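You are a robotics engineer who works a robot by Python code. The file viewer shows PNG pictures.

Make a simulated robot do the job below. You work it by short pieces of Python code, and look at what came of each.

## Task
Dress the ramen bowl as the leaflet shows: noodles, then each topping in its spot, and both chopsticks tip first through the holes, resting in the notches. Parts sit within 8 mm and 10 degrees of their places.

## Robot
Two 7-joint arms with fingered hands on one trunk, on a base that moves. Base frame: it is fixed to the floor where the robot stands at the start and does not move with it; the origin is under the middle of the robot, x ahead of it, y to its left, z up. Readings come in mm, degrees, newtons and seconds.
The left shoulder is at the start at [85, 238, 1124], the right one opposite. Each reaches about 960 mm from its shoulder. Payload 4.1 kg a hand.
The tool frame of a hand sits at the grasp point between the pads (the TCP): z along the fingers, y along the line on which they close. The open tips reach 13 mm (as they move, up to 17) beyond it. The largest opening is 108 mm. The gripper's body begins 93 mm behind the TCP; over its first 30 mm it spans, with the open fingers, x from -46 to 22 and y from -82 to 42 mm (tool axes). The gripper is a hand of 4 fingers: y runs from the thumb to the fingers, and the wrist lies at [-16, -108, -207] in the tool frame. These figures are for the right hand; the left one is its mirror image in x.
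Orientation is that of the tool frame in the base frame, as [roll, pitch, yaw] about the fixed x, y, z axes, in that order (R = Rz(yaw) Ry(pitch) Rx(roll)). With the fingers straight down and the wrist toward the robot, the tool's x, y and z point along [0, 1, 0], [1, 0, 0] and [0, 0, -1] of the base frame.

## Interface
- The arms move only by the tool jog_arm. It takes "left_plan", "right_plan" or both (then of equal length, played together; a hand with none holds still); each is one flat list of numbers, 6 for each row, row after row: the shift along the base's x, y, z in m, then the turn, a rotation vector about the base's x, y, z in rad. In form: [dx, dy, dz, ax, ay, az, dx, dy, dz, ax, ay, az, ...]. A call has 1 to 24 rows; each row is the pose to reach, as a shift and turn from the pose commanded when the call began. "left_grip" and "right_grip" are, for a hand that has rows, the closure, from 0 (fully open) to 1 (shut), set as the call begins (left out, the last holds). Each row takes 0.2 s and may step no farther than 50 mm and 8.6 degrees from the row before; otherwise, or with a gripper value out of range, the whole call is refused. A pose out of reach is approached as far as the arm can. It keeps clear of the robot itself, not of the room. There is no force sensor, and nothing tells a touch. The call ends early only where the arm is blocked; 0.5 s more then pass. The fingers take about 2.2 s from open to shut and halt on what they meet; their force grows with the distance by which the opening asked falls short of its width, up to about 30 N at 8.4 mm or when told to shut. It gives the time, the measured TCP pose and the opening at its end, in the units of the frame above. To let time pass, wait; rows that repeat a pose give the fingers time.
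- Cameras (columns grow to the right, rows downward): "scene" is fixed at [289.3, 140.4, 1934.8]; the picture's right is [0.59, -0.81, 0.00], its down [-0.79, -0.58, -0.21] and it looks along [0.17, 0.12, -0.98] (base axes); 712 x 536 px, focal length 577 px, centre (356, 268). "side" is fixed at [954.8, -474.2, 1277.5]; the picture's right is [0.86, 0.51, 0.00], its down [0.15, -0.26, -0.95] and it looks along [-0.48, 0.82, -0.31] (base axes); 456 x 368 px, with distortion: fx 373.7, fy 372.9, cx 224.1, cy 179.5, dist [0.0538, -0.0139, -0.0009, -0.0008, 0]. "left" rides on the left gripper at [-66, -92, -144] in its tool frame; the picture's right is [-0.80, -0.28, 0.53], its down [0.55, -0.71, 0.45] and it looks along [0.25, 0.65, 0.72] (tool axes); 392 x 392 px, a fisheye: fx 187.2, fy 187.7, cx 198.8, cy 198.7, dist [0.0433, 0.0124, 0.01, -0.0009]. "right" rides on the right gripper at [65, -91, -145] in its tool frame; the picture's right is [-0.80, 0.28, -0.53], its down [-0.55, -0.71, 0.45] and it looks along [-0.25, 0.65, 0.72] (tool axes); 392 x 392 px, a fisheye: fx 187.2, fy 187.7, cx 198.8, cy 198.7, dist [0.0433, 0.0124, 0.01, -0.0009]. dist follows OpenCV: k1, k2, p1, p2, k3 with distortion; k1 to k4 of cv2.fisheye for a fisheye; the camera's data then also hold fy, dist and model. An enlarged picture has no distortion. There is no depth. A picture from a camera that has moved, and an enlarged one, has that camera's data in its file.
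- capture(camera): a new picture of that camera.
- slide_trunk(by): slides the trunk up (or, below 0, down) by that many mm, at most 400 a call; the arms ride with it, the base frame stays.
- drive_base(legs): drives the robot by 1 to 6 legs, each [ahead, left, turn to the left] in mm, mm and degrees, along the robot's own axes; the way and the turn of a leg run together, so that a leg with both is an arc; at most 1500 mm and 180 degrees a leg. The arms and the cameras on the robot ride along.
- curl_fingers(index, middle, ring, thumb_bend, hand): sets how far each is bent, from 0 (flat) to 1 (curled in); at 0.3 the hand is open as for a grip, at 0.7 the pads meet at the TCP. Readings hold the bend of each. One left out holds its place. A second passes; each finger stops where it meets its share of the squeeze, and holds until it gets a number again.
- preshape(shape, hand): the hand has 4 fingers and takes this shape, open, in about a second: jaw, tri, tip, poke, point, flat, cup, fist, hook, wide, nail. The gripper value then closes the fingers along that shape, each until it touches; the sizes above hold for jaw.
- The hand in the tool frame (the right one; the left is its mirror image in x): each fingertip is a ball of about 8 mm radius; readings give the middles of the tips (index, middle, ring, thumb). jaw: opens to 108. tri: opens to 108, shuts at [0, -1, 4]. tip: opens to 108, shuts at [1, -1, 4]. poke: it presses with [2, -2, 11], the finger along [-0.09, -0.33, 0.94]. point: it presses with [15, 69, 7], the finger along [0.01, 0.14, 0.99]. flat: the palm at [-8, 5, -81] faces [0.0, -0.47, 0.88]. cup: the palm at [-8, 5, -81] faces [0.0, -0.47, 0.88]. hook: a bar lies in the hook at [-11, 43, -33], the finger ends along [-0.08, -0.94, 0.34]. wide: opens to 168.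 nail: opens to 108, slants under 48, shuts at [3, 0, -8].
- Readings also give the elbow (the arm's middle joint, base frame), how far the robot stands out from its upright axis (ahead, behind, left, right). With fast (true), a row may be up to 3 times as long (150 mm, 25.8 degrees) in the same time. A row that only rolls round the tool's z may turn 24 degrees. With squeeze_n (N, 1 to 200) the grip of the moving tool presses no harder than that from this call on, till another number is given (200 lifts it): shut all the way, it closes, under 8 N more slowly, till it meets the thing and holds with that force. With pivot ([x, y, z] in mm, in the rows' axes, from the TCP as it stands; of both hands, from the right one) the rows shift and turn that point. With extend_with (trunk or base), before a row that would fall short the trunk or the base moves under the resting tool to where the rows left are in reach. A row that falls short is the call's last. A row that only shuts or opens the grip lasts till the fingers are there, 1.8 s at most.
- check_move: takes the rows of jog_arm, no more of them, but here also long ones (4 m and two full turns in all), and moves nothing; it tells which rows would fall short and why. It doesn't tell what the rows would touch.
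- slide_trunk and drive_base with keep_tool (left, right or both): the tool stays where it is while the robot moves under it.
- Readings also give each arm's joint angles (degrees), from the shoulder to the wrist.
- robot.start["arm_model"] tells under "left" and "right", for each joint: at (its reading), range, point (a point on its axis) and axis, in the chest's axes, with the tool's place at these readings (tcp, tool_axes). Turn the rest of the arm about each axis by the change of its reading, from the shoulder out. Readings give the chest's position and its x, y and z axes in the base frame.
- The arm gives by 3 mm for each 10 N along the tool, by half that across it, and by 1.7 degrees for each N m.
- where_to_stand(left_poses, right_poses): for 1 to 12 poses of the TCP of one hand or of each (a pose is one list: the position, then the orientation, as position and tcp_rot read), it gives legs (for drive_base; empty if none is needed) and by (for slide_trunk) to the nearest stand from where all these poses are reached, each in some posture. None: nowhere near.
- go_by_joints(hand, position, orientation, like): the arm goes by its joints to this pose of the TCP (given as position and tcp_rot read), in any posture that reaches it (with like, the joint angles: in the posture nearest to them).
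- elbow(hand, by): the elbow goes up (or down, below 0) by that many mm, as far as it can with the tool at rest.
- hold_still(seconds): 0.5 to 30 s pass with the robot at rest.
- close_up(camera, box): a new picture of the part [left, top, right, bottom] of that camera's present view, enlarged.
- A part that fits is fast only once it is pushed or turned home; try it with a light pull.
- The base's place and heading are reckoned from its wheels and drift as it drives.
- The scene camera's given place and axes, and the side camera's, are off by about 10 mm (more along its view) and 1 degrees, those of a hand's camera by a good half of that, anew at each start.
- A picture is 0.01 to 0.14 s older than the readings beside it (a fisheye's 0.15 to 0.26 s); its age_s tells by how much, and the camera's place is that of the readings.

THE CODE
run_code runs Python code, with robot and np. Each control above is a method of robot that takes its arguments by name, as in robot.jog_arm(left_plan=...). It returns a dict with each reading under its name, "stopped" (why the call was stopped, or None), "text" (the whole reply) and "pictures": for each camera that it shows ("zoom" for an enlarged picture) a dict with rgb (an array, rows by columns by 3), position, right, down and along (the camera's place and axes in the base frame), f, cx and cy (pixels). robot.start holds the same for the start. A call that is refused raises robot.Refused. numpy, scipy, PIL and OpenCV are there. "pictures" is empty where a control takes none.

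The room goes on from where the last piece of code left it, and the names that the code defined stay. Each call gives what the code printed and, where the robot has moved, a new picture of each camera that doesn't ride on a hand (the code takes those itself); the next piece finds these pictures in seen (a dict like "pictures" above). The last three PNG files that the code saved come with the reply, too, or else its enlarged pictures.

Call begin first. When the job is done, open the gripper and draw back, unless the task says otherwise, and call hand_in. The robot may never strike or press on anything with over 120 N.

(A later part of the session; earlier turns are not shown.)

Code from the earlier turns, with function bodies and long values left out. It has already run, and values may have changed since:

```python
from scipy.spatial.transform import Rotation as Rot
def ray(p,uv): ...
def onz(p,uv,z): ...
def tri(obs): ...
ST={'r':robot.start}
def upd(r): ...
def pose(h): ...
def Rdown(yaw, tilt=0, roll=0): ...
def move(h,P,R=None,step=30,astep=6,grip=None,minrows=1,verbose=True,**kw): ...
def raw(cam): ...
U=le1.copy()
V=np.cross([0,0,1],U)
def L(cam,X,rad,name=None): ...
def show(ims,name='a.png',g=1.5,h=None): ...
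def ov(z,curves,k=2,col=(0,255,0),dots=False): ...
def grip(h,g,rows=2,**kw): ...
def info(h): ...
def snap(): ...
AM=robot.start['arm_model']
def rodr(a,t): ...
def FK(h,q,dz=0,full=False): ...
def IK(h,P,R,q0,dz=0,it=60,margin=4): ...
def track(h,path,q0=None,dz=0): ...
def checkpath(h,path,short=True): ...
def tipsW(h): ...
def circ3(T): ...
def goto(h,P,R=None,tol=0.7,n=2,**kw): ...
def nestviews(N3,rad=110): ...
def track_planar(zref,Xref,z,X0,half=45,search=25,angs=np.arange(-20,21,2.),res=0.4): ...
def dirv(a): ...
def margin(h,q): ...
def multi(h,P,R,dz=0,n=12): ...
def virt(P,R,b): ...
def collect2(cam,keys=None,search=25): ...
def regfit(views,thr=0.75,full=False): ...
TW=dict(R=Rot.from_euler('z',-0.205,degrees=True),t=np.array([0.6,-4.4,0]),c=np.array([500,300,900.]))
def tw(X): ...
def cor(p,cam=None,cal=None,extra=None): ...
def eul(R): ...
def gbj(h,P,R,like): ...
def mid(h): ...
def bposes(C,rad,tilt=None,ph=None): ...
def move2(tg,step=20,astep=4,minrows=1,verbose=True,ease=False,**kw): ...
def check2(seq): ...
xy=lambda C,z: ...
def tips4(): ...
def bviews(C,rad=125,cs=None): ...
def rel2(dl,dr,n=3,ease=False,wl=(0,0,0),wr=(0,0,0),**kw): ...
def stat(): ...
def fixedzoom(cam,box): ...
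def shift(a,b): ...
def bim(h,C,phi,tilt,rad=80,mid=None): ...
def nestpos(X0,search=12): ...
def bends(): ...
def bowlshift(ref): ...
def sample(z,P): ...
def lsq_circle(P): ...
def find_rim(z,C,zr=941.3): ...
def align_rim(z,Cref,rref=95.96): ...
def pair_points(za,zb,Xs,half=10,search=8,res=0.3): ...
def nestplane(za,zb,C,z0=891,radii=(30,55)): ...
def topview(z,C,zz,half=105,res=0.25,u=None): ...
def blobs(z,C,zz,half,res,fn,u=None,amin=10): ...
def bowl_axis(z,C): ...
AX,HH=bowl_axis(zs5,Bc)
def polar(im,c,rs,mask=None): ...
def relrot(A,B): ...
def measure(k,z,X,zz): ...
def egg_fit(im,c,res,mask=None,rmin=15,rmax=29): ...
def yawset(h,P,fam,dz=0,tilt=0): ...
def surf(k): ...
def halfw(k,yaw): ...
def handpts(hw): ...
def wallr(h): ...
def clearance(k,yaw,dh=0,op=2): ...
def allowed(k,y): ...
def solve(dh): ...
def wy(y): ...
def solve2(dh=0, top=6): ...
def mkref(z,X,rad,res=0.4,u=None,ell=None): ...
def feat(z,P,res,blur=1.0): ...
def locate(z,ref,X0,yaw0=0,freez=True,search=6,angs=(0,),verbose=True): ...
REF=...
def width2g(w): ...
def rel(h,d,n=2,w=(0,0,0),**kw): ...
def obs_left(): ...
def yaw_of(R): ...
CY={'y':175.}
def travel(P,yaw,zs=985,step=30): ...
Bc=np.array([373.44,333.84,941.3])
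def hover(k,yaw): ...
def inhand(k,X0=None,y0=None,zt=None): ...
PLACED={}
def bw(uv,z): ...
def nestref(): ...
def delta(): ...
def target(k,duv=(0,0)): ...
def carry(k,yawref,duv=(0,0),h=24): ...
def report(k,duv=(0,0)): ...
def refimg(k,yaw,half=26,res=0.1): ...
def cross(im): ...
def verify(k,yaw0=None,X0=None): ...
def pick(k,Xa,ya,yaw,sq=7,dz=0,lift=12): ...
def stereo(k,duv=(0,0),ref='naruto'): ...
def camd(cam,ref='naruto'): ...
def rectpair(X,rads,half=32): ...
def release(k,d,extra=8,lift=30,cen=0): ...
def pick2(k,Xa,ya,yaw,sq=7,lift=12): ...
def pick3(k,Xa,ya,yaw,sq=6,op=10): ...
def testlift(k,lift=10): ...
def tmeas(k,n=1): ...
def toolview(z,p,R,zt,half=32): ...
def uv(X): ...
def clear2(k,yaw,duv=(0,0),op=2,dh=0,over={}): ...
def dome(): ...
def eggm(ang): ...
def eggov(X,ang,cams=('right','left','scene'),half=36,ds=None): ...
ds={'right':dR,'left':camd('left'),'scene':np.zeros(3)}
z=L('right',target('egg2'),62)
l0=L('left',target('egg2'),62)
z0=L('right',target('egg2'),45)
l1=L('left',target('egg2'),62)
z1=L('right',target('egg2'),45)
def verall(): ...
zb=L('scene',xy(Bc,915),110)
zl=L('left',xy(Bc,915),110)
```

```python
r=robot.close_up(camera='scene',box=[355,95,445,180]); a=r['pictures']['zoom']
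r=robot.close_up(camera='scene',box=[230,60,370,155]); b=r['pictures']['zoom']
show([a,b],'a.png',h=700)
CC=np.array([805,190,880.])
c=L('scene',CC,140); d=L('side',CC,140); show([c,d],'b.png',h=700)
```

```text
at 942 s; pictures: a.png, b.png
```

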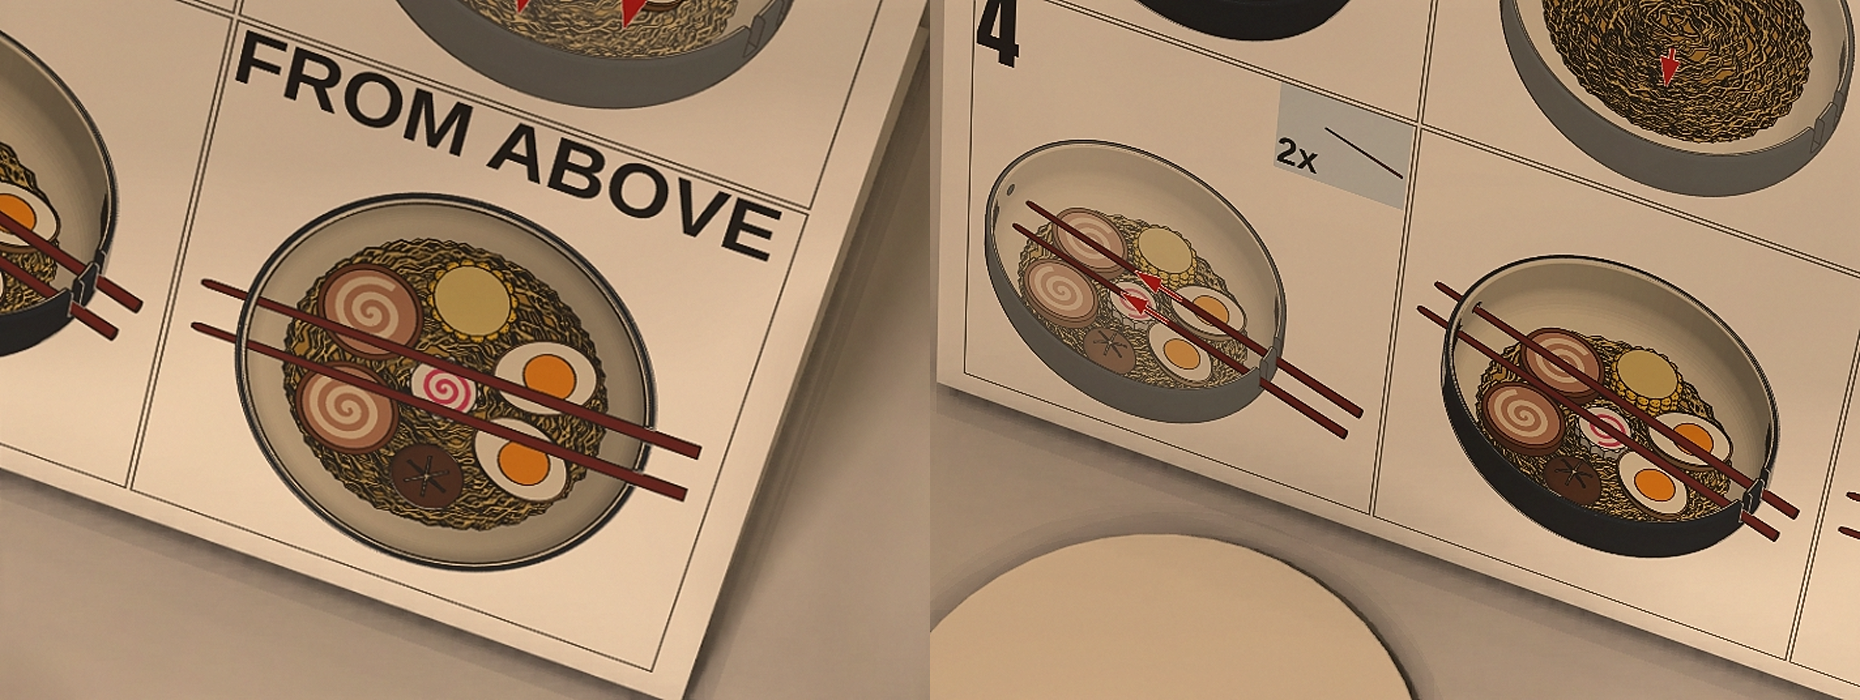

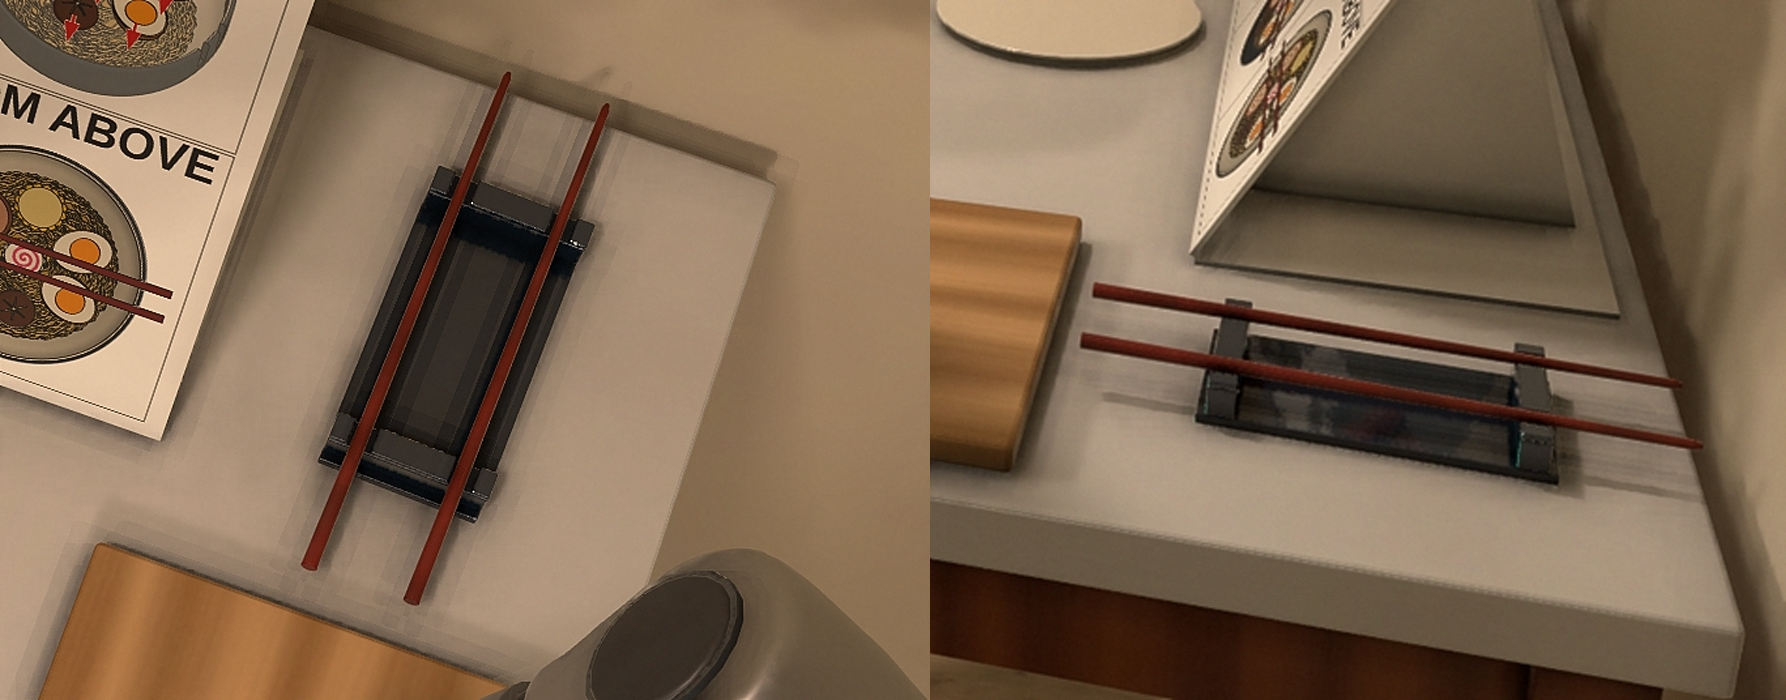

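```python
s1=c['rgb'].shape[0]/700; s2=d['rgb'].shape[0]/700; off=c['rgb'].shape[1]/s1
def T2(a,b): 
    rs=[(c['position'],ray(c,(a[0]*s1,a[1]*s1))),(d['position'],ray(d,((b[0]-off)*s2,b[1]*s2)))]
    rs=[(o,np.array(v).ravel()/np.linalg.norm(v)) for o,v in rs]
    A=sum(np.eye(3)-np.outer(v,v) for o,v in rs); bb=sum((np.eye(3)-np.outer(v,v))@o for o,v in rs); X=np.linalg.solve(A,bb); print(X,[round(float(np.linalg.norm(np.cross(X-o,v))),1) for o,v in rs]); return X
CH={'L':(T2((310,566),(1093,290)),T2((507,72),(1683,385))),'R':(T2((412,600),(1081,341)),T2((607,103),(1703,445)))}
for k,(b,t) in CH.items(): print(k,np.linalg.norm(t-b),np.degrees(np.arctan2(*(t-b)[1::-1])))
print('rest posts'); T2((340,414),(1227,300)); T2((441,166),(1516,344)); T2((497,472),(1239,394)); T2((594,224),(1556,434))
```

```text
[698.14 189.07 871.28] [0.1, 0.1]
[931.8  242.23 869.33] [0.7, 0.7]
[710.   147.61 871.03] [0.3, 0.3]
[943.5  200.09 870.09] [0.5, 0.5]
L 239.6340428138554 12.817684136880676
R 239.32362115135157 12.665255059504528
rest posts
[755.32 212.88 872.83] [4.3, 4.3]
[871.65 239.19 873.3 ] [4.3, 4.3]
[778.13 149.16 866.88] [0.2, 0.2]
[893.3  175.52 871.75] [1.2, 1.2]
at 942 s; pictures: none, as the robot has not moved
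```

```python
r=robot.hold_still(seconds=0.5); print(r['text'][-1800:])
def cpt(k,s): b,t=CH[k]; return b+(t-b)/np.linalg.norm(t-b)*s
for k in 'LR':
    for yaw in (102.7,-77.3):
        P=cpt(k,115)+[0,0,4]; e=Rdown(yaw).as_euler('xyz',degrees=True)
        w=robot.where_to_stand(right_poses=[[*map(float,P),*map(float,e)]]); print(k,yaw,P,w['text'][:250])
```

```text
clock: 942.1
left_position: [326.5, 570.5, 1089.2]
left_tcp_rot: [-133.5, 0.0, -165.2]
left_width: 28.4
left_shape: fingers
left_bend: [0.08, 0.95, 0.07, 0.74]
left_fingertips: [[-12.0, 94.5, -15.0], [11.1, -12.5, -53.1], [40.8, 94.0, -14.9], [-14.1, 52.8, -29.8]]
left_joint angles: [65.6, 75.8, -66.9, 115.7, -84.9, 75.2, -36.5]
left_elbow: [54.0, 872.5, 1346.8]
right_position: [519.8, 118.8, 983.5]
right_tcp_rot: [179.9, -0.3, -135.8]
right_width: 43.9
right_shape: tip
right_bend: [0.53, 0.93, 0.95, 0.54]
right_fingertips: [[0.2, 29.6, 3.6], [-9.2, -3.9, -51.0], [-26.8, -7.3, -59.6], [-3.3, -30.6, 2.6]]
right_joint angles: [81.8, 64.2, -115.3, 78.9, -29.3, 63.6, 58.3]
right_elbow: [382.9, -132.9, 1362.0]
trunk travel left (down, up): [-822.0, 118.0]
robot x, y, heading: [-100.1, 256.3, 14.2]
stands out: [685.0, 289.0, 632.0, 580.0]
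chest position: [-92.2, 259.8, 1318.0]
chest axes: [[0.9691, 0.2467, -0.0042], [-0.2467, 0.9691, 0.0], [0.004, 0.001, 1.0]]
L 102.7 [810.27 214.58 874.35] legs: [[150.0, -75.0, 0.0], [0.0, 0.0, 30.0]]
by: -100.0
L -77.3 [810.27 214.58 874.35] legs: [[150.0, 0.0, 0.0], [0.0, 0.0, 15.0]]
by: -100.0
R 102.7 [822.2  172.83 874.58] legs: [[150.0, -75.0, 0.0], [0.0, 0.0, 30.0]]
by: -100.0
R -77.3 [822.2  172.83 874.58] legs: [[150.0, 0.0, 0.0], [0.0, 0.0, 15.0]]
by: -100.0
at 942 s; pictures: scene, side
```

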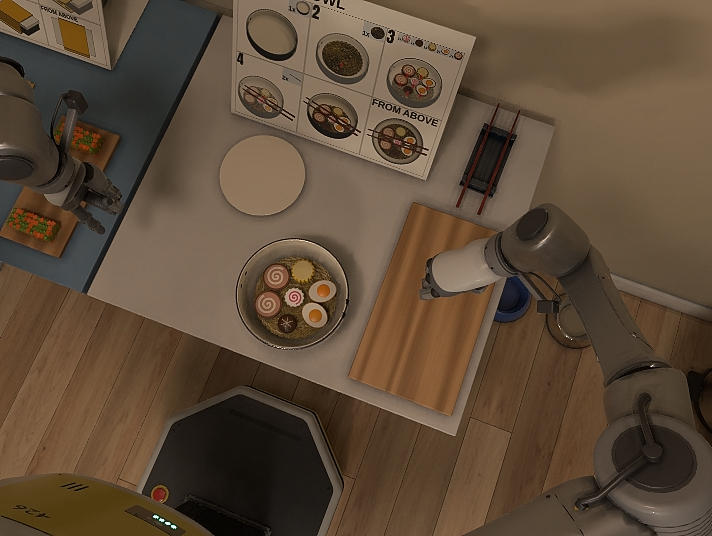

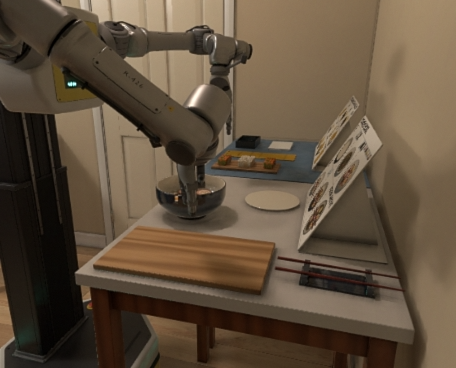

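```python
print(TW)
ps=cor(raw('scene'),'scene'); pd=cor(raw('side'),'side')
def uvw(X): return np.round([X@U,X@V,X[2]],0)
for n,px in [('front-left',(89,295)),('front-right',(455,436)),('back-right',(554,124))]: print(n,uvw(onz(ps,px,853)))
for n,px in [('base fl',(160,418)),('base front l',(245,387)),('base front r',(313,413)),('base r1',(343,480)),('base l',(142,485))]:
    print(n,[uvw(onz(ps,px,zz)) for zz in (250,330)])
print('base centre',uvw(np.array([-100.1,256.3,0])))
X,e=tri([(ps,(475,36)),(pd,(383,144))]); print('leaflet top right',X,uvw(X),e)
X,e=tri([(ps,(426,180)),(pd,(297,249))]); print('leaflet bottom right',X,uvw(X),e)
r=robot.close_up(camera='side',box=[0,200,260,368]); show([r['pictures']['zoom']],'a.png',g=2.2,h=700)
p0,R0,Pj,Aj=FK('right',ST['r']['right_joint angles'],0,True); print(np.round(Pj,0)); print(AM['right']['range'])
```

```text
{'R': Rotation.from_matrix(array([[ 1.,  0.,  0.],
                            [-0.,  1., -0.],
                            [-0.,  0.,  1.]])), 't': array([ 0.6, -4.4,  0. ]), 'c': array([500., 300., 900.])}
front-left [-598.  321.  853.]
front-right [131. 318. 853.]
back-right [129. 967. 853.]
base fl [array([-556.,   76.,  250.]), array([-532.,   87.,  330.])]
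base front l [array([-365.,  238.,  250.]), array([-350.,  242.,  330.])]
base front r [array([-157.,  239.,  250.]), array([-153.,  243.,  330.])]
base r1 [array([-15., 101., 250.]), array([-17., 111., 330.])]
base l [array([-528., -104.,  250.]), array([-505.,  -84.,  330.])]
base centre [-274.  -30.    0.]
leaflet top right [ 859.54  312.07 1114.82] [ -77.  911. 1115.] [0.11 0.11]
leaflet bottom right [713.41 270.58 858.49] [-75. 759. 858.] [0.28 0.28]
[[  13.  114. 1318.]
 [  50.   53. 1336.]
 [ 146.   -9. 1350.]
 [ 384. -136. 1361.]
 [ 473. -108. 1302.]
 [ 605.   50. 1191.]
 [ 582.   73. 1147.]]
[[-66.0, 170.0], [-23.0, 147.0], [-147.0, 147.0], [2.0, 144.0], [-164.0, 164.0], [-115.0, 115.0], [-172.0, 172.0]]
at 942 s; pictures: a.png
```

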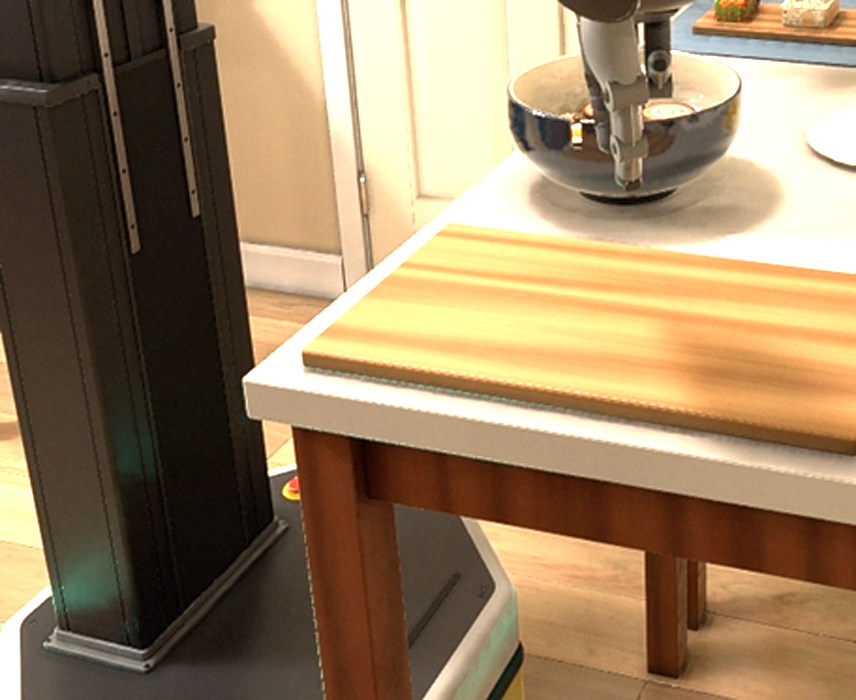

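```python
r0=ST['r']
def withstand(fw,lf,turn,fn):
    r=dict(r0); B=np.array([-100.1,256.3,0]); Rz=Rot.from_euler('z',turn,degrees=True); Bn=B+fw*dirv(14.2)+lf*dirv(104.2)
    r['chest position']=list(Rz.apply(np.array(r0['chest position'])-B)+Bn); r['chest axes']=Rz.apply(np.array(r0['chest axes'])).tolist(); ST['r']=r
    try: return fn()
    finally: ST['r']=r0
def follow(path,q0,dz):
    q=np.array(q0,float); out=[]
    for i,(P,y) in enumerate(path):
        if i==0: q,ok=IK('right',P,Rdown(y),q,dz,100)
        else:
            Pp,yp=path[i-1]
            for f in np.linspace(0,1,7)[1:]:
                q,ok=IK('right',np.array(Pp)*(1-f)+np.array(P)*f,Rdown(yp*(1-f)+y*f),q,dz,30)
                if not ok: break
        out.append((ok,np.round(q).astype(int).tolist()))
        if not ok: break
    return out
PATH=[(bw((50,12),927),199.2),(bw((-10,-12),927),199.2),(bw((50,0),1000),199.2),(np.array([640,150,990.]),130),(cpt('L',125)+[0,0,80],102.7),(cpt('L',125)+[0,0,4],102.7),(cpt('R',125)+[0,0,4],102.7)]
for fw,lf,turn in [(130,-40,0),(150,-40,0),(150,-75,0),(150,-40,15),(130,-40,25),(170,-60,0),(170,-60,10)]:
  for dz in (0,-80):
    for nm,q0 in (('B',[70,27,-75,93,111,-87,-93]),('C',[86,46,-118,96,-60,60,70])):
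        o=withstand(fw,lf,turn,lambda:follow(PATH,q0,dz))
        print(fw,lf,turn,dz,nm,len(o),o[-1][0],o[0][1],o[-2][1] if len(o)>1 else '')
```

```text
130 -40 0 0 B 7 False [68, 34, -83, 120, 106, -82, -90] [62, 28, -50, 35, 101, -73, -84]
130 -40 0 0 C 7 False [82, 32, -108, 98, -60, 67, 61] [69, 26, -142, 14, 20, 71, 64]
130 -40 0 -80 B 7 True [74, 38, -77, 125, 115, -85, -86] [63, 38, -52, 53, 104, -74, -71]
130 -40 0 -80 C 7 True [89, 36, -105, 104, -54, 70, 63] [69, 37, -86, 29, -40, 71, 81]
150 -40 0 0 B 7 True [67, 35, -84, 123, 104, -81, -88] [58, 34, -52, 50, 102, -70, -76]
150 -40 0 0 C 7 True [82, 32, -108, 101, -61, 65, 64] [62, 33, -83, 24, -42, 68, 75]
150 -40 0 -80 B 7 True [73, 38, -77, 128, 114, -83, -83] [61, 42, -53, 63, 104, -71, -67]
150 -40 0 -80 C 7 True [89, 36, -105, 108, -55, 68, 66] [67, 42, -84, 40, -43, 67, 85]
150 -75 0 0 B 7 True [68, 29, -83, 119, 105, -81, -86] [58, 33, -54, 53, 101, -67, -72]
150 -75 0 0 C 7 True [82, 27, -107, 98, -59, 66, 65] [63, 32, -82, 27, -44, 65, 79]
150 -75 0 -80 B 7 True [74, 32, -77, 124, 114, -83, -82] [61, 40, -54, 64, 103, -70, -63]
150 -75 0 -80 C 7 True [90, 31, -104, 104, -54, 68, 68] [68, 40, -84, 41, -44, 64, 88]
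150 -40 15 0 B 7 True [60, 52, -82, 135, 100, -75, -81] [43, 59, -50, 71, 109, -61, -69]
150 -40 15 0 C 7 True [78, 49, -110, 113, -65, 58, 70] [49, 60, -77, 50, -40, 57, 80]
150 -40 15 -80 B 7 True [82, 56, -93, 140, 115, -63, -83] [47, 66, -52, 80, 112, -62, -63]
150 -40 15 -80 C 7 True [85, 54, -108, 120, -59, 61, 72] [56, 67, -80, 60, -40, 58, 87]
130 -40 25 0 B 3 False [54, 64, -80, 139, 99, -71, -82] [57, 55, -81, 138, 97, -70, -73]
130 -40 25 0 C 7 True [74, 61, -112, 117, -66, 55, 69] [41, 71, -76, 54, -31, 55, 75]
130 -40 25 -80 B 1 False [34, 55, -38, 139, 111, -102, -73] 
130 -40 25 -80 C 7 True [82, 67, -110, 124, -61, 60, 72] [46, 79, -78, 63, -32, 56, 82]
170 -60 0 0 B 7 True [67, 32, -84, 124, 103, -80, -84] [55, 38, -55, 61, 101, -66, -69]
170 -60 0 0 C 7 True [82, 29, -108, 102, -61, 63, 68] [61, 37, -80, 37, -46, 62, 82]
170 -60 0 -80 B 7 True [74, 34, -77, 129, 113, -82, -79] [59, 44, -55, 71, 104, -68, -61]
170 -60 0 -80 C 7 True [90, 33, -105, 109, -55, 66, 70] [67, 45, -83, 49, -45, 62, 90]
170 -60 10 0 B 7 True [63, 43, -83, 132, 100, -76, -79] [46, 53, -52, 74, 104, -60, -65]
170 -60 10 0 C 7 True [80, 39, -110, 110, -64, 58, 72] [53, 54, -78, 52, -45, 56, 85]
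170 -60 10 -80 B 7 True [69, 46, -76, 137, 111, -78, -75] [52, 61, -56, 83, 109, -61, -58]
170 -60 10 -80 C 7 True [87, 44, -107, 117, -58, 61, 75] [60, 61, -81, 62, -44, 57, 91]
at 942 s; pictures: none, as the robot has not moved
```

```python
move('right',[450,150,1060],Rdown(134),step=25)
r=upd(robot.drive_base(legs=[[165,-65,0]])); print(r['text'][:300]); print(r['robot x, y, heading'],r['chest position'],r.get('stopped'))
print(pose('left')[0],pose('right')[0])
```

```text
right at [ 451.5  151.9 1061. ] err [1.5 1.9 1. ] rot err [-0.   -0.14 -0.3 ] w 43.9 J [92.2, 71.6, -116.4, 98.4, -32.8, 57.9, 71.3]
clock: 945.7
left_position: [500.0, 546.0, 1087.4]
left_tcp_rot: [-133.6, -0.1, -165.0]
left_width: 28.4
left_shape: fingers
left_bend: [0.08, 0.95, 0.07, 0.74]
left_fingertips: [[-12.0, 94.5, -15.0], [11.1, -12.5, -53.1], [40.8, 94.0, -14.9], [-14.1, 52.8, -29.8]]
left_joint angles: [65.7, 75.8, -6
[74.5, 238.3, 14.3] [81.1, 236.4, 1317.5] None
[ 500.   546.  1087.4] [ 625.3  129.6 1062. ]
at 946 s; pictures: scene, side
```

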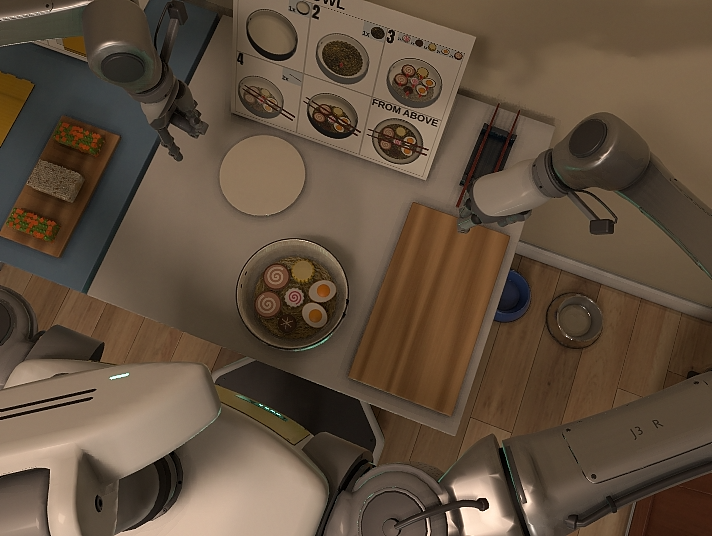

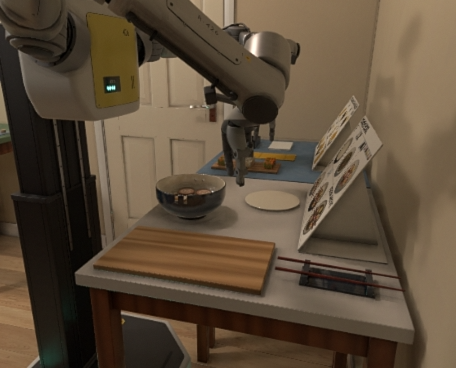

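```python
r=upd(robot.slide_trunk(by=-50)); print(r['chest position'])
r=upd(robot.preshape(shape='tri',hand='right')); info('right')
print(checkpath('right',[([460,270,1000],Rdown(140))]))
move('right',[430,290,1000],Rdown(150),step=25); upd(robot.hold_still(seconds=0.5))
def reg(cam,keys=('naruto','pork1','pork2','egg1','egg2')):
    out=[]
    for k in keys:
        P,yy=PLACED[k]; zz=L(cam,P,40); X,y,s=locate(zz,REF[k],P,yaw0=yy,search=9,verbose=False); print(' ',cam,k,'d',X-P,'dyaw %.1f ncc %.2f'%(y-yy,s))
        if s>0.9: out.append(X-P)
    return out
a=reg('right'); b=reg('left')
show([L('right',xy(Bc,915),120),L('left',xy(Bc,915),120)],'a.png',h=700)
```

```text
[78.6, 236.4, 1266.4]
right tri w 102.4 bend [0.31, 0.35, 0.95, 0.3] tips [[9.1, 60.3, 3.5], [-10.0, 54.7, 5.2], [-26.8, -7.3, -59.6], [-6.8, -61.3, 2.1]]
every row is in reach
right at [ 430.7  292.7 1000.9] err [0.7 2.7 0.9] rot err [ 0.12 -0.19 -0.1 ] w 104.5 J [99.1, 48.2, -116.0, 118.7, -41.2, 35.7, 91.7]
  right naruto d [-0.22 -0.8   1.44] dyaw -0.2 ncc 0.99
  right pork1 d [ 0.02 -1.04  1.47] dyaw -0.2 ncc 0.91
  right pork2 d [-0.21 -0.8   1.2 ] dyaw -0.0 ncc 0.72
  right egg1 d [ 0.36 -1.45  3.71] dyaw -0.8 ncc 0.84
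  right egg2 d [-0.31 -0.83  1.54] dyaw 0.2 ncc 0.89
  left naruto d [0.48 0.78 0.21] dyaw -0.2 ncc 0.99
  left pork1 d [1.01 1.22 0.49] dyaw -0.0 ncc 0.96
  left pork2 d [ 0.38  0.78 -0.1 ] dyaw 0.4 ncc 0.65
  left egg1 d [1.13 2.65 1.92] dyaw -1.1 ncc 0.91
  left egg2 d [-0.21 -0.26 -0.71] dyaw 0.2 ncc 0.90
at 951 s; pictures: scene, side, a.png
```

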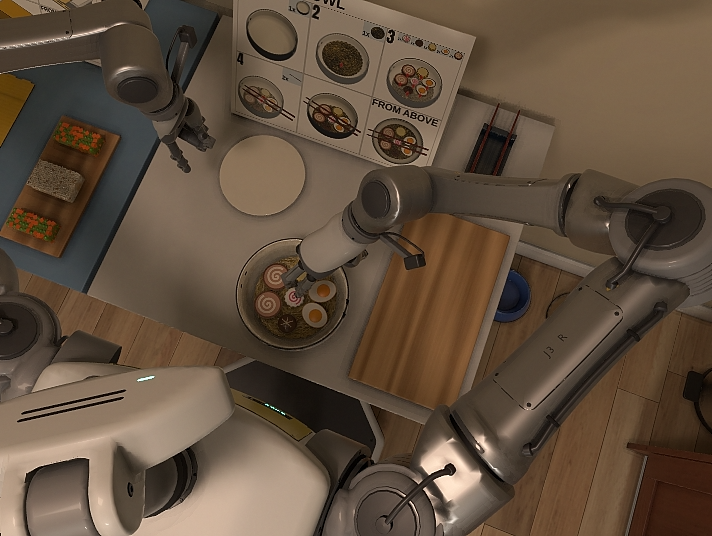

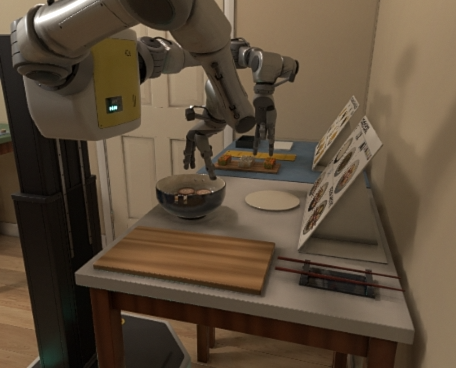

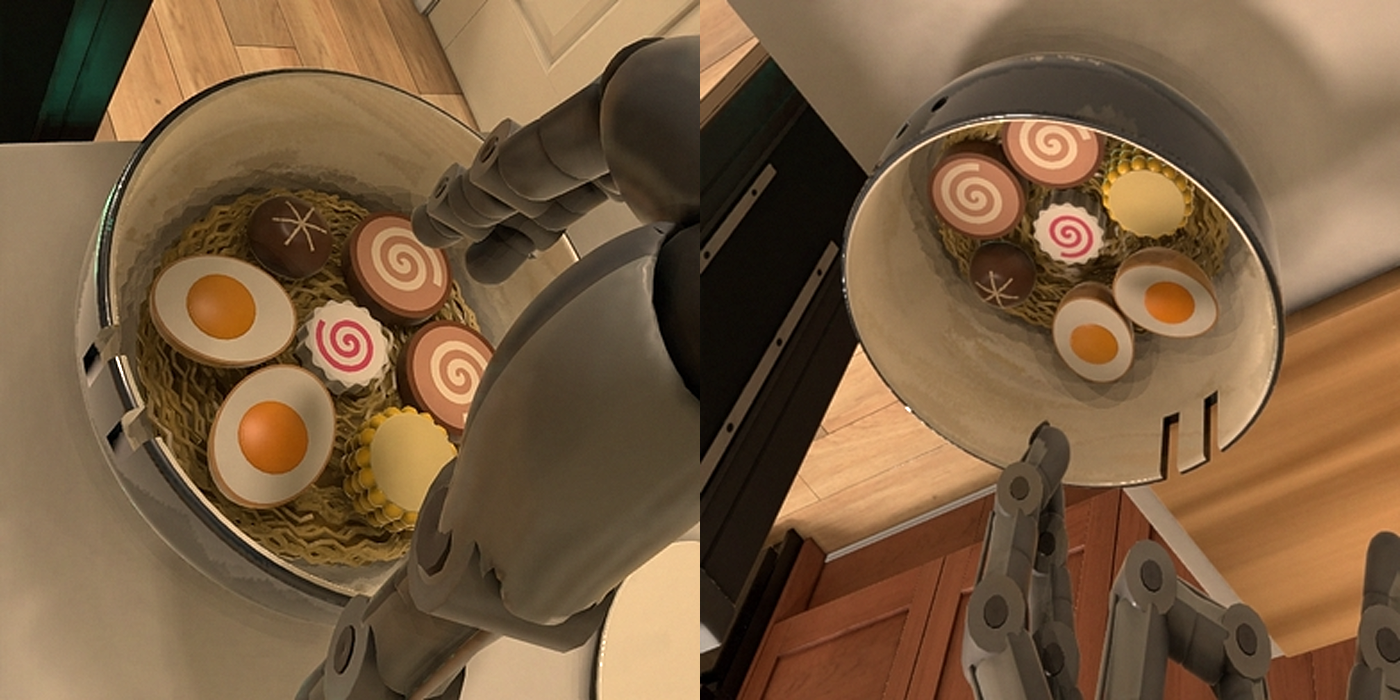

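```python
zb=L('scene',xy(Bc,915),110); ax,H=bowl_axis(zb,Bc); print(ax,[uv(h) for h in H])
qL=np.array(ST['r']['left_joint angles']); lo,hi=np.array(AM['left']['range']).T
camP=bw((-315,0),975); dh=bw((-97,0),923.5)-camP; dh/=np.linalg.norm(dh); camT=np.array([-66,-92,-144.]); al=np.array([.25,.65,.72])
pts=np.array([[x,y,z] for x in(-26,51) for y in(-56,44) for z in(-140,-12)]+[[16,-108,-207],[-66,-92,-144]]); rr=np.array([0]*8+[60,30])
rg=np.random.default_rng(1); cand=[]
Rs=Rot.random(6000,random_state=2)
for R in Rs:
    dt=R.inv().apply(dh)
    if dt@al<np.cos(np.radians(33)) or dt[0]>0.1: continue
    P=camP-R.apply(camT); W=P+R.apply(pts)
    if (W[:,2]-rr).min()<890: continue
    if np.min(np.hypot(np.maximum(np.linalg.norm((W-Bc)[:,:2],axis=1)-99,0),np.maximum(W[:,2]-941,0))-rr)<45: continue
    best=None
    for q0 in (qL,[60,60,-70,110,80,-70,0],[60,60,-100,110,0,0,0]):
        q,ok=IK('left',P,R,q0,0,50)
        if ok:
            m=np.min(np.minimum(q-lo,hi-q))
            if best is None or m>best[0]: best=(m,q)
    if best: cand.append((best[0],np.abs(best[1]-qL).max(),P,R,best[1],FK('left',best[1],0,True)[2][3]))
cand.sort(key=lambda t:-t[0]); print(len(cand))
for c_ in cand[:14]: print(round(c_[0]),round(c_[1]),np.round(uv(c_[2])),round(c_[2][2]),'x',np.round(c_[3].apply([1,0,0]),2),'z',np.round(c_[3].apply([0,0,1]),2),np.round(c_[4]),'elbow',np.round(c_[5]))
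```

```text
holes [[354.4, 425.4, 923.5], [331.7, 417.6, 923.5]] [np.float64(102.6), np.float64(14.4), np.float64(12.5)]
-70.88323555627959 [array([-92.75,  12.06]), array([-92.84, -11.86])]
59
24 112 [-144.   61.] 952 x [ 0.89  0.31 -0.33] z [ 0.1  -0.85 -0.52] [  41.   78. -101.  120.   27.   51.   30.] elbow [ 140.  862. 1211.]
23 112 [-148.   75.] 964 x [ 0.91  0.38 -0.18] z [ 0.23 -0.82 -0.52] [ 34.  80. -92. 121.  27.  49.  23.] elbow [ 115.  863. 1207.]
22 101 [-158.  -68.] 1039 x [-0.91 -0.18  0.38] z [ 0.4  -0.62  0.68] [-35.  45. -15. 122. -44.  71. -89.] elbow [-156.  681. 1037.]
21 111 [-154.   87.] 964 x [ 0.89  0.45 -0.07] z [ 0.34 -0.75 -0.57] [ 27.  82. -82. 123.  26.  44.  18.] elbow [  91.  863. 1204.]
21 103 [-158.  -32.] 1064 x [-0.86 -0.29  0.43] z [ 0.52 -0.42  0.75] [-37.  31.  -9. 123. -45.  69. -81.] elbow [-163.  601.  994.]
20 102 [-147.   60.] 935 x [ 0.95  0.3  -0.02] z [ 0.2  -0.67 -0.71] [ 42.  82. -99. 124.  18.  38.  20.] elbow [ 130.  866. 1231.]
20 85 [-137.   41.] 987 x [0.92 0.18 0.36] z [ 0.36 -0.75 -0.56] [ 22.  81. -73. 124.   0.  47.  17.] elbow [  79.  862. 1196.]
20 90 [-140.   52.] 993 x [0.91 0.25 0.34] z [ 0.4  -0.75 -0.53] [ 20.  81. -72. 124.   6.  47.  14.] elbow [  74.  861. 1197.]
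19 103 [-155.   -8.] 1063 x [-0.79 -0.39  0.48] z [ 0.6  -0.35  0.72] [-37.  26.  -7. 125. -49.  63. -76.] elbow [-162.  573.  982.]
19 105 [-149.   77.] 963 x [0.92 0.38 0.11] z [ 0.36 -0.69 -0.63] [ 29.  83. -84. 125.  20.  40.  13.] elbow [  94.  865. 1217.]
19 87 [-146.   70.] 967 x [0.89 0.3  0.34] z [ 0.45 -0.62 -0.65] [ 16.  82. -66. 125.   3.  36.  17.] elbow [  61.  860. 1193.]
18 112 [-169.  103.] 934 x [ 0.84  0.55 -0.04] z [ 0.36 -0.6  -0.71] [ 20.  83. -74. 126.  27.  30.  18.] elbow [  70.  863. 1204.]
18 95 [-153.  -84.] 994 x [-0.83 -0.19  0.53] z [ 0.43 -0.82  0.38] [-29.  69. -29. 126. -44.  55. -88.] elbow [-103.  793. 1137.]
18 111 [-166.  103.] 948 x [0.85 0.53 0.03] z [ 0.41 -0.62 -0.67] [ 18.  83. -72. 126.  26.  32.  14.] elbow [  65.  862. 1202.]
at 951 s; pictures: 1858_zoom.png
```

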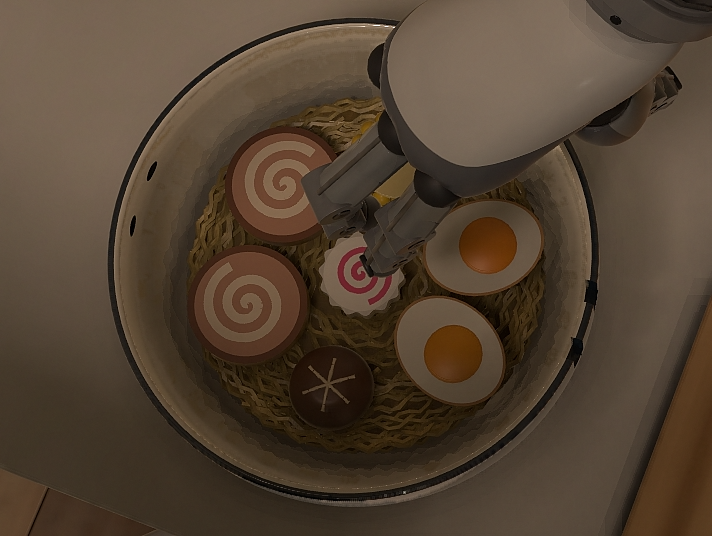

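```python
HOLE={'far':H[0].copy(),'near':H[1].copy()}
grip('right',width2g(26),rows=3,squeeze_n=200); info('right')
CY['y']=150; travel([640,120,1000],103,zs=1000,step=25)
upd(robot.preshape(shape='fist',hand='left'))
p,R=pose('left'); move('left',[400,600,1110],R,step=25)
RL=Rdown(AX,-55); PLo=bw((-325,0),975)-RL.apply(camT); print(PLo,uv(PLo))
qL=np.array(ST['r']['left_joint angles']); q1,ok=IK('left',PLo+[0,0,120],RL,[34,80,-92,121,27,49,23],0,80); print(ok,np.round(q1),qL)
for f in np.linspace(0,1,9):
    p_,R_,Pj,_=FK('left',qL*(1-f)+q1*f,0,True); print(np.round(p_),'cam',np.round(p_+R_@camT),'wrist',np.round(Pj[6]),'elbow',np.round(Pj[3]))
```

```text
right tri w 25.6 bend [0.6, 0.61, 0.95, 0.61] tips [[8.6, 20.5, 4.1], [-9.3, 21.5, 4.6], [-27.7, -8.2, -59.9], [-0.8, -22.5, 3.0]]
left at [ 400.7  600.8 1112.4] err [0.7 0.8 2.4] rot err [0. 0. 0.] w 0.0 J [63.2, 98.6, -61.1, 126.8, -72.5, 75.4, -46.8]
[385.09 501.23 967.77] [-154.27   66.  ]
True [ 40.  95. -85. 135.  22.  46.  28.] [ 63.2  98.6 -61.1 126.8 -72.5  75.4 -46.8]
[ 397.  598. 1113.] cam [ 449.  654. 1279.] wrist [ 363.  657. 1280.] elbow [  91.  858. 1366.]
[ 376.  558. 1111.] cam [ 440.  662. 1247.] wrist [ 357.  649. 1265.] elbow [  91.  859. 1358.]
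[ 362.  527. 1115.] cam [ 425.  669. 1212.] wrist [ 353.  644. 1252.] elbow [  91.  861. 1350.]
[ 357.  505. 1122.] cam [ 404.  673. 1178.] wrist [ 352.  642. 1239.] elbow [  90.  863. 1341.]
[ 358.  491. 1128.] cam [ 377.  672. 1146.] wrist [ 353.  644. 1224.] elbow [  88.  864. 1333.]
[ 364.  485. 1129.] cam [ 346.  668. 1121.] wrist [ 354.  649. 1205.] elbow [  86.  865. 1325.]
[ 372.  486. 1123.] cam [ 315.  659. 1105.] wrist [ 354.  656. 1181.] elbow [  83.  866. 1317.]
[ 380.  492. 1109.] cam [ 287.  649. 1097.] wrist [ 351.  665. 1153.] elbow [  79.  866. 1309.]
[ 385.  501. 1088.] cam [ 267.  641. 1095.] wrist [ 342.  673. 1120.] elbow [  75.  867. 1301.]
at 961 s; pictures: scene, side
```

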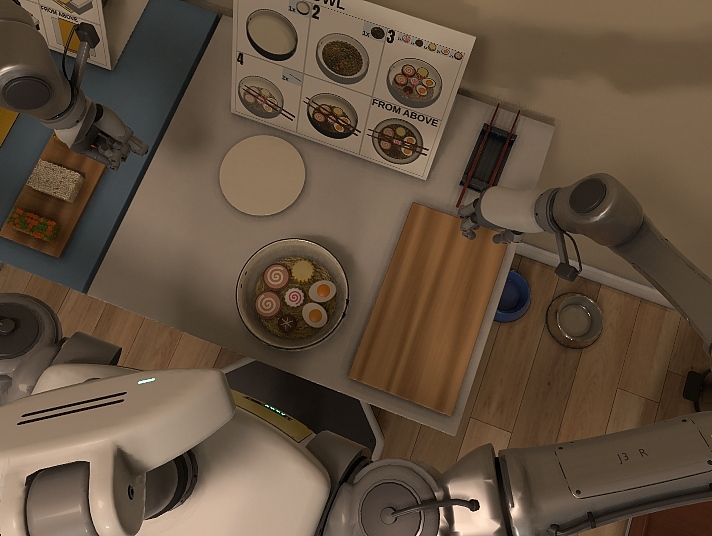

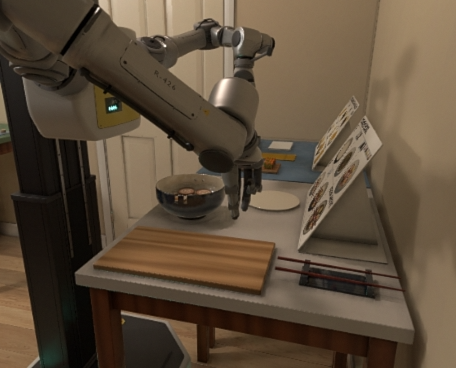

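```python
gbj('left',PLo+[0,0,120],RL,q1)
print(checkpath('left',[(PLo,RL)]))
goto('left',PLo,RL,step=15,n=0); upd(robot.hold_still(seconds=0.5))
a=raw('left'); b=L('left',bw((-97,0),923.5),30); show([a,b],'a.png',h=750)
```

```text
left at [384.8, 500.2, 1086.8] [125.0, 0.1, 19.2] J [37.5, 95.4, -82.2, 135.6, 22.0, 45.1, 28.5] elbow [71.3, 868.6, 1298.8]
every row is in reach
left at [385.  502.  970.1] err [-0.09  0.77  2.33] rot err [-0.03  0.09  0.02] w 0.0 J [31.3, 82.4, -87.2, 122.1, 18.3, 48.0, 20.6]
at 966 s; pictures: scene, side, a.png
```

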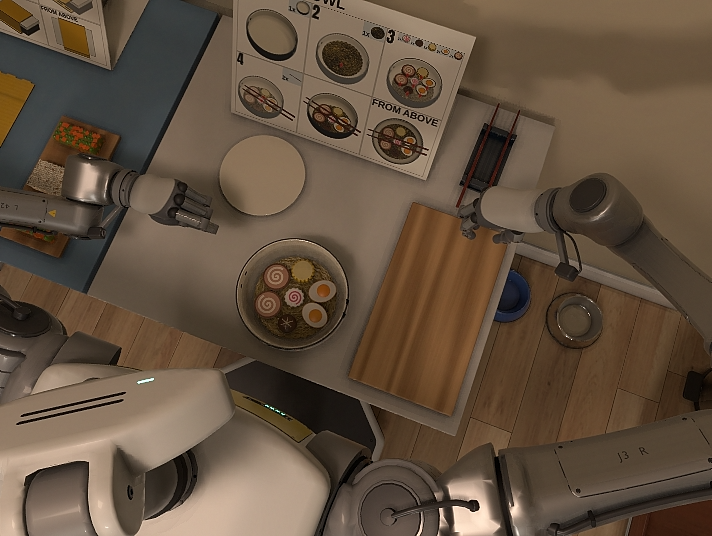

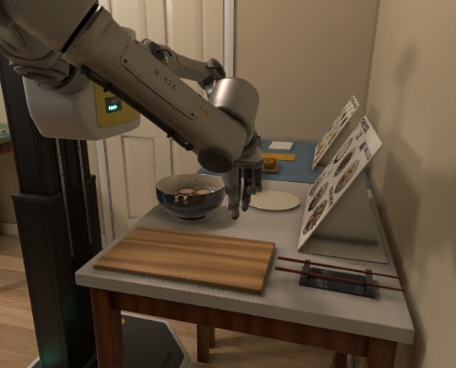

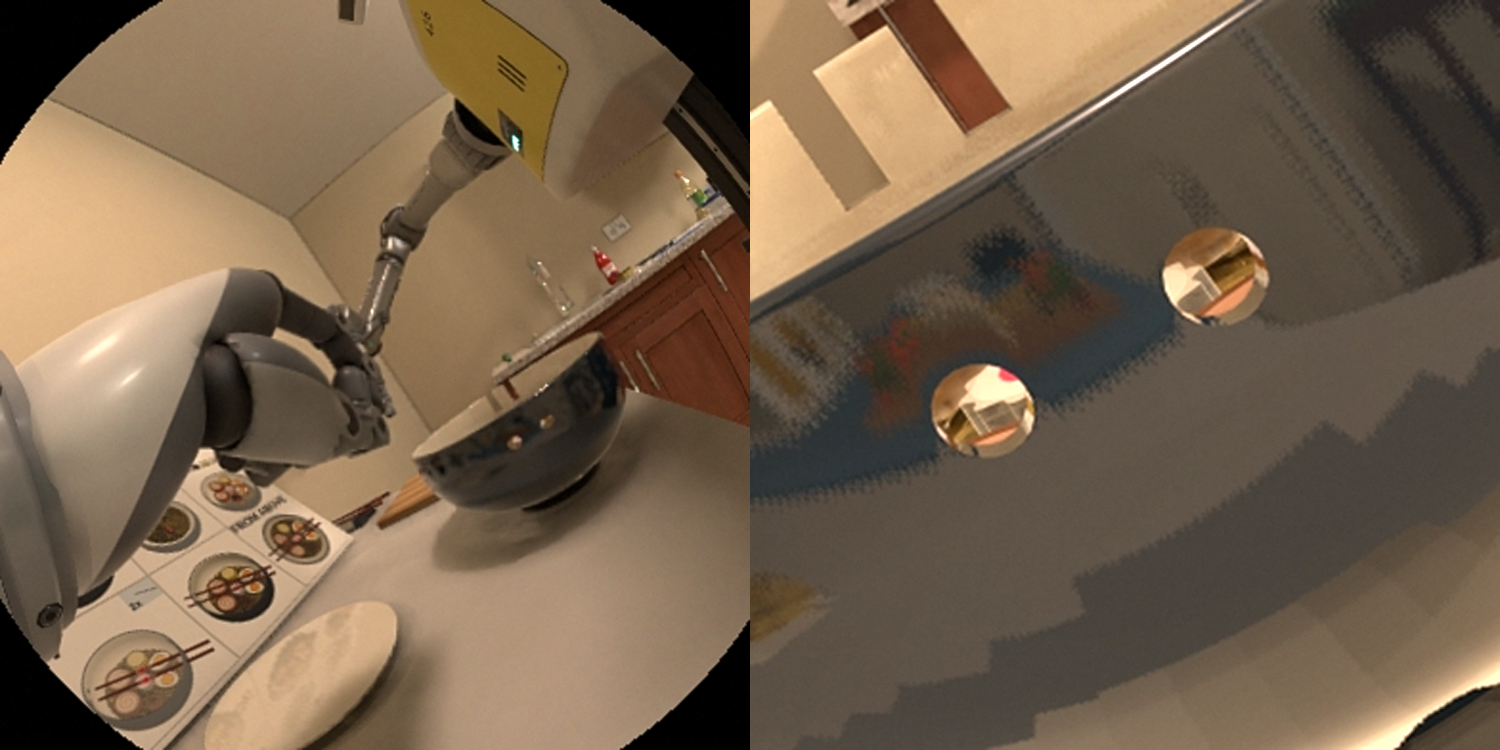

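```python
SG=125; YP=102.7; P=cpt('R',SG)
print(checkpath('right',[(xy(P,960),Rdown(YP)),(P+[0,0,4],Rdown(YP))]))
move('right',xy(P,960),Rdown(YP),step=20); goto('right',P+[0,0,30],Rdown(YP),step=10,n=0); upd(robot.hold_still(seconds=0.5)); info('right')
def lines(): return [np.array([cpt(k,s) for s in np.linspace(0,239.5,30)]) for k in CH]
z=L('right',cpt('R',90),75); s=L('side',P+[0,0,10],70)
show([ov(z,lines()),ov(s,lines()+[[t] for t in tipsW('right')[[0,1,3]]])],'a.png',h=750)
```

```text
every row is in reach
right at [833.9 172.7 961.7] err [ 1.94 -2.32  1.7 ] rot err [ 0.16 -0.27 -0.2 ] w 25.6 J [82.1, 50.9, -113.3, 53.8, -16.1, 59.1, 78.5]
right at [833.  177.3 899. ] err [ 1.04  2.28 -1.54] rot err [ 0.14 -0.17 -0.2 ] w 25.6 J [76.1, 46.7, -112.4, 48.7, -15.1, 57.4, 74.8]
right tri w 25.6 bend [0.6, 0.61, 0.95, 0.61] tips [[8.6, 20.5, 4.1], [-9.3, 21.5, 4.6], [-27.7, -8.2, -59.9], [-0.8, -22.5, 3.0]]
at 972 s; pictures: scene, side, a.png
```

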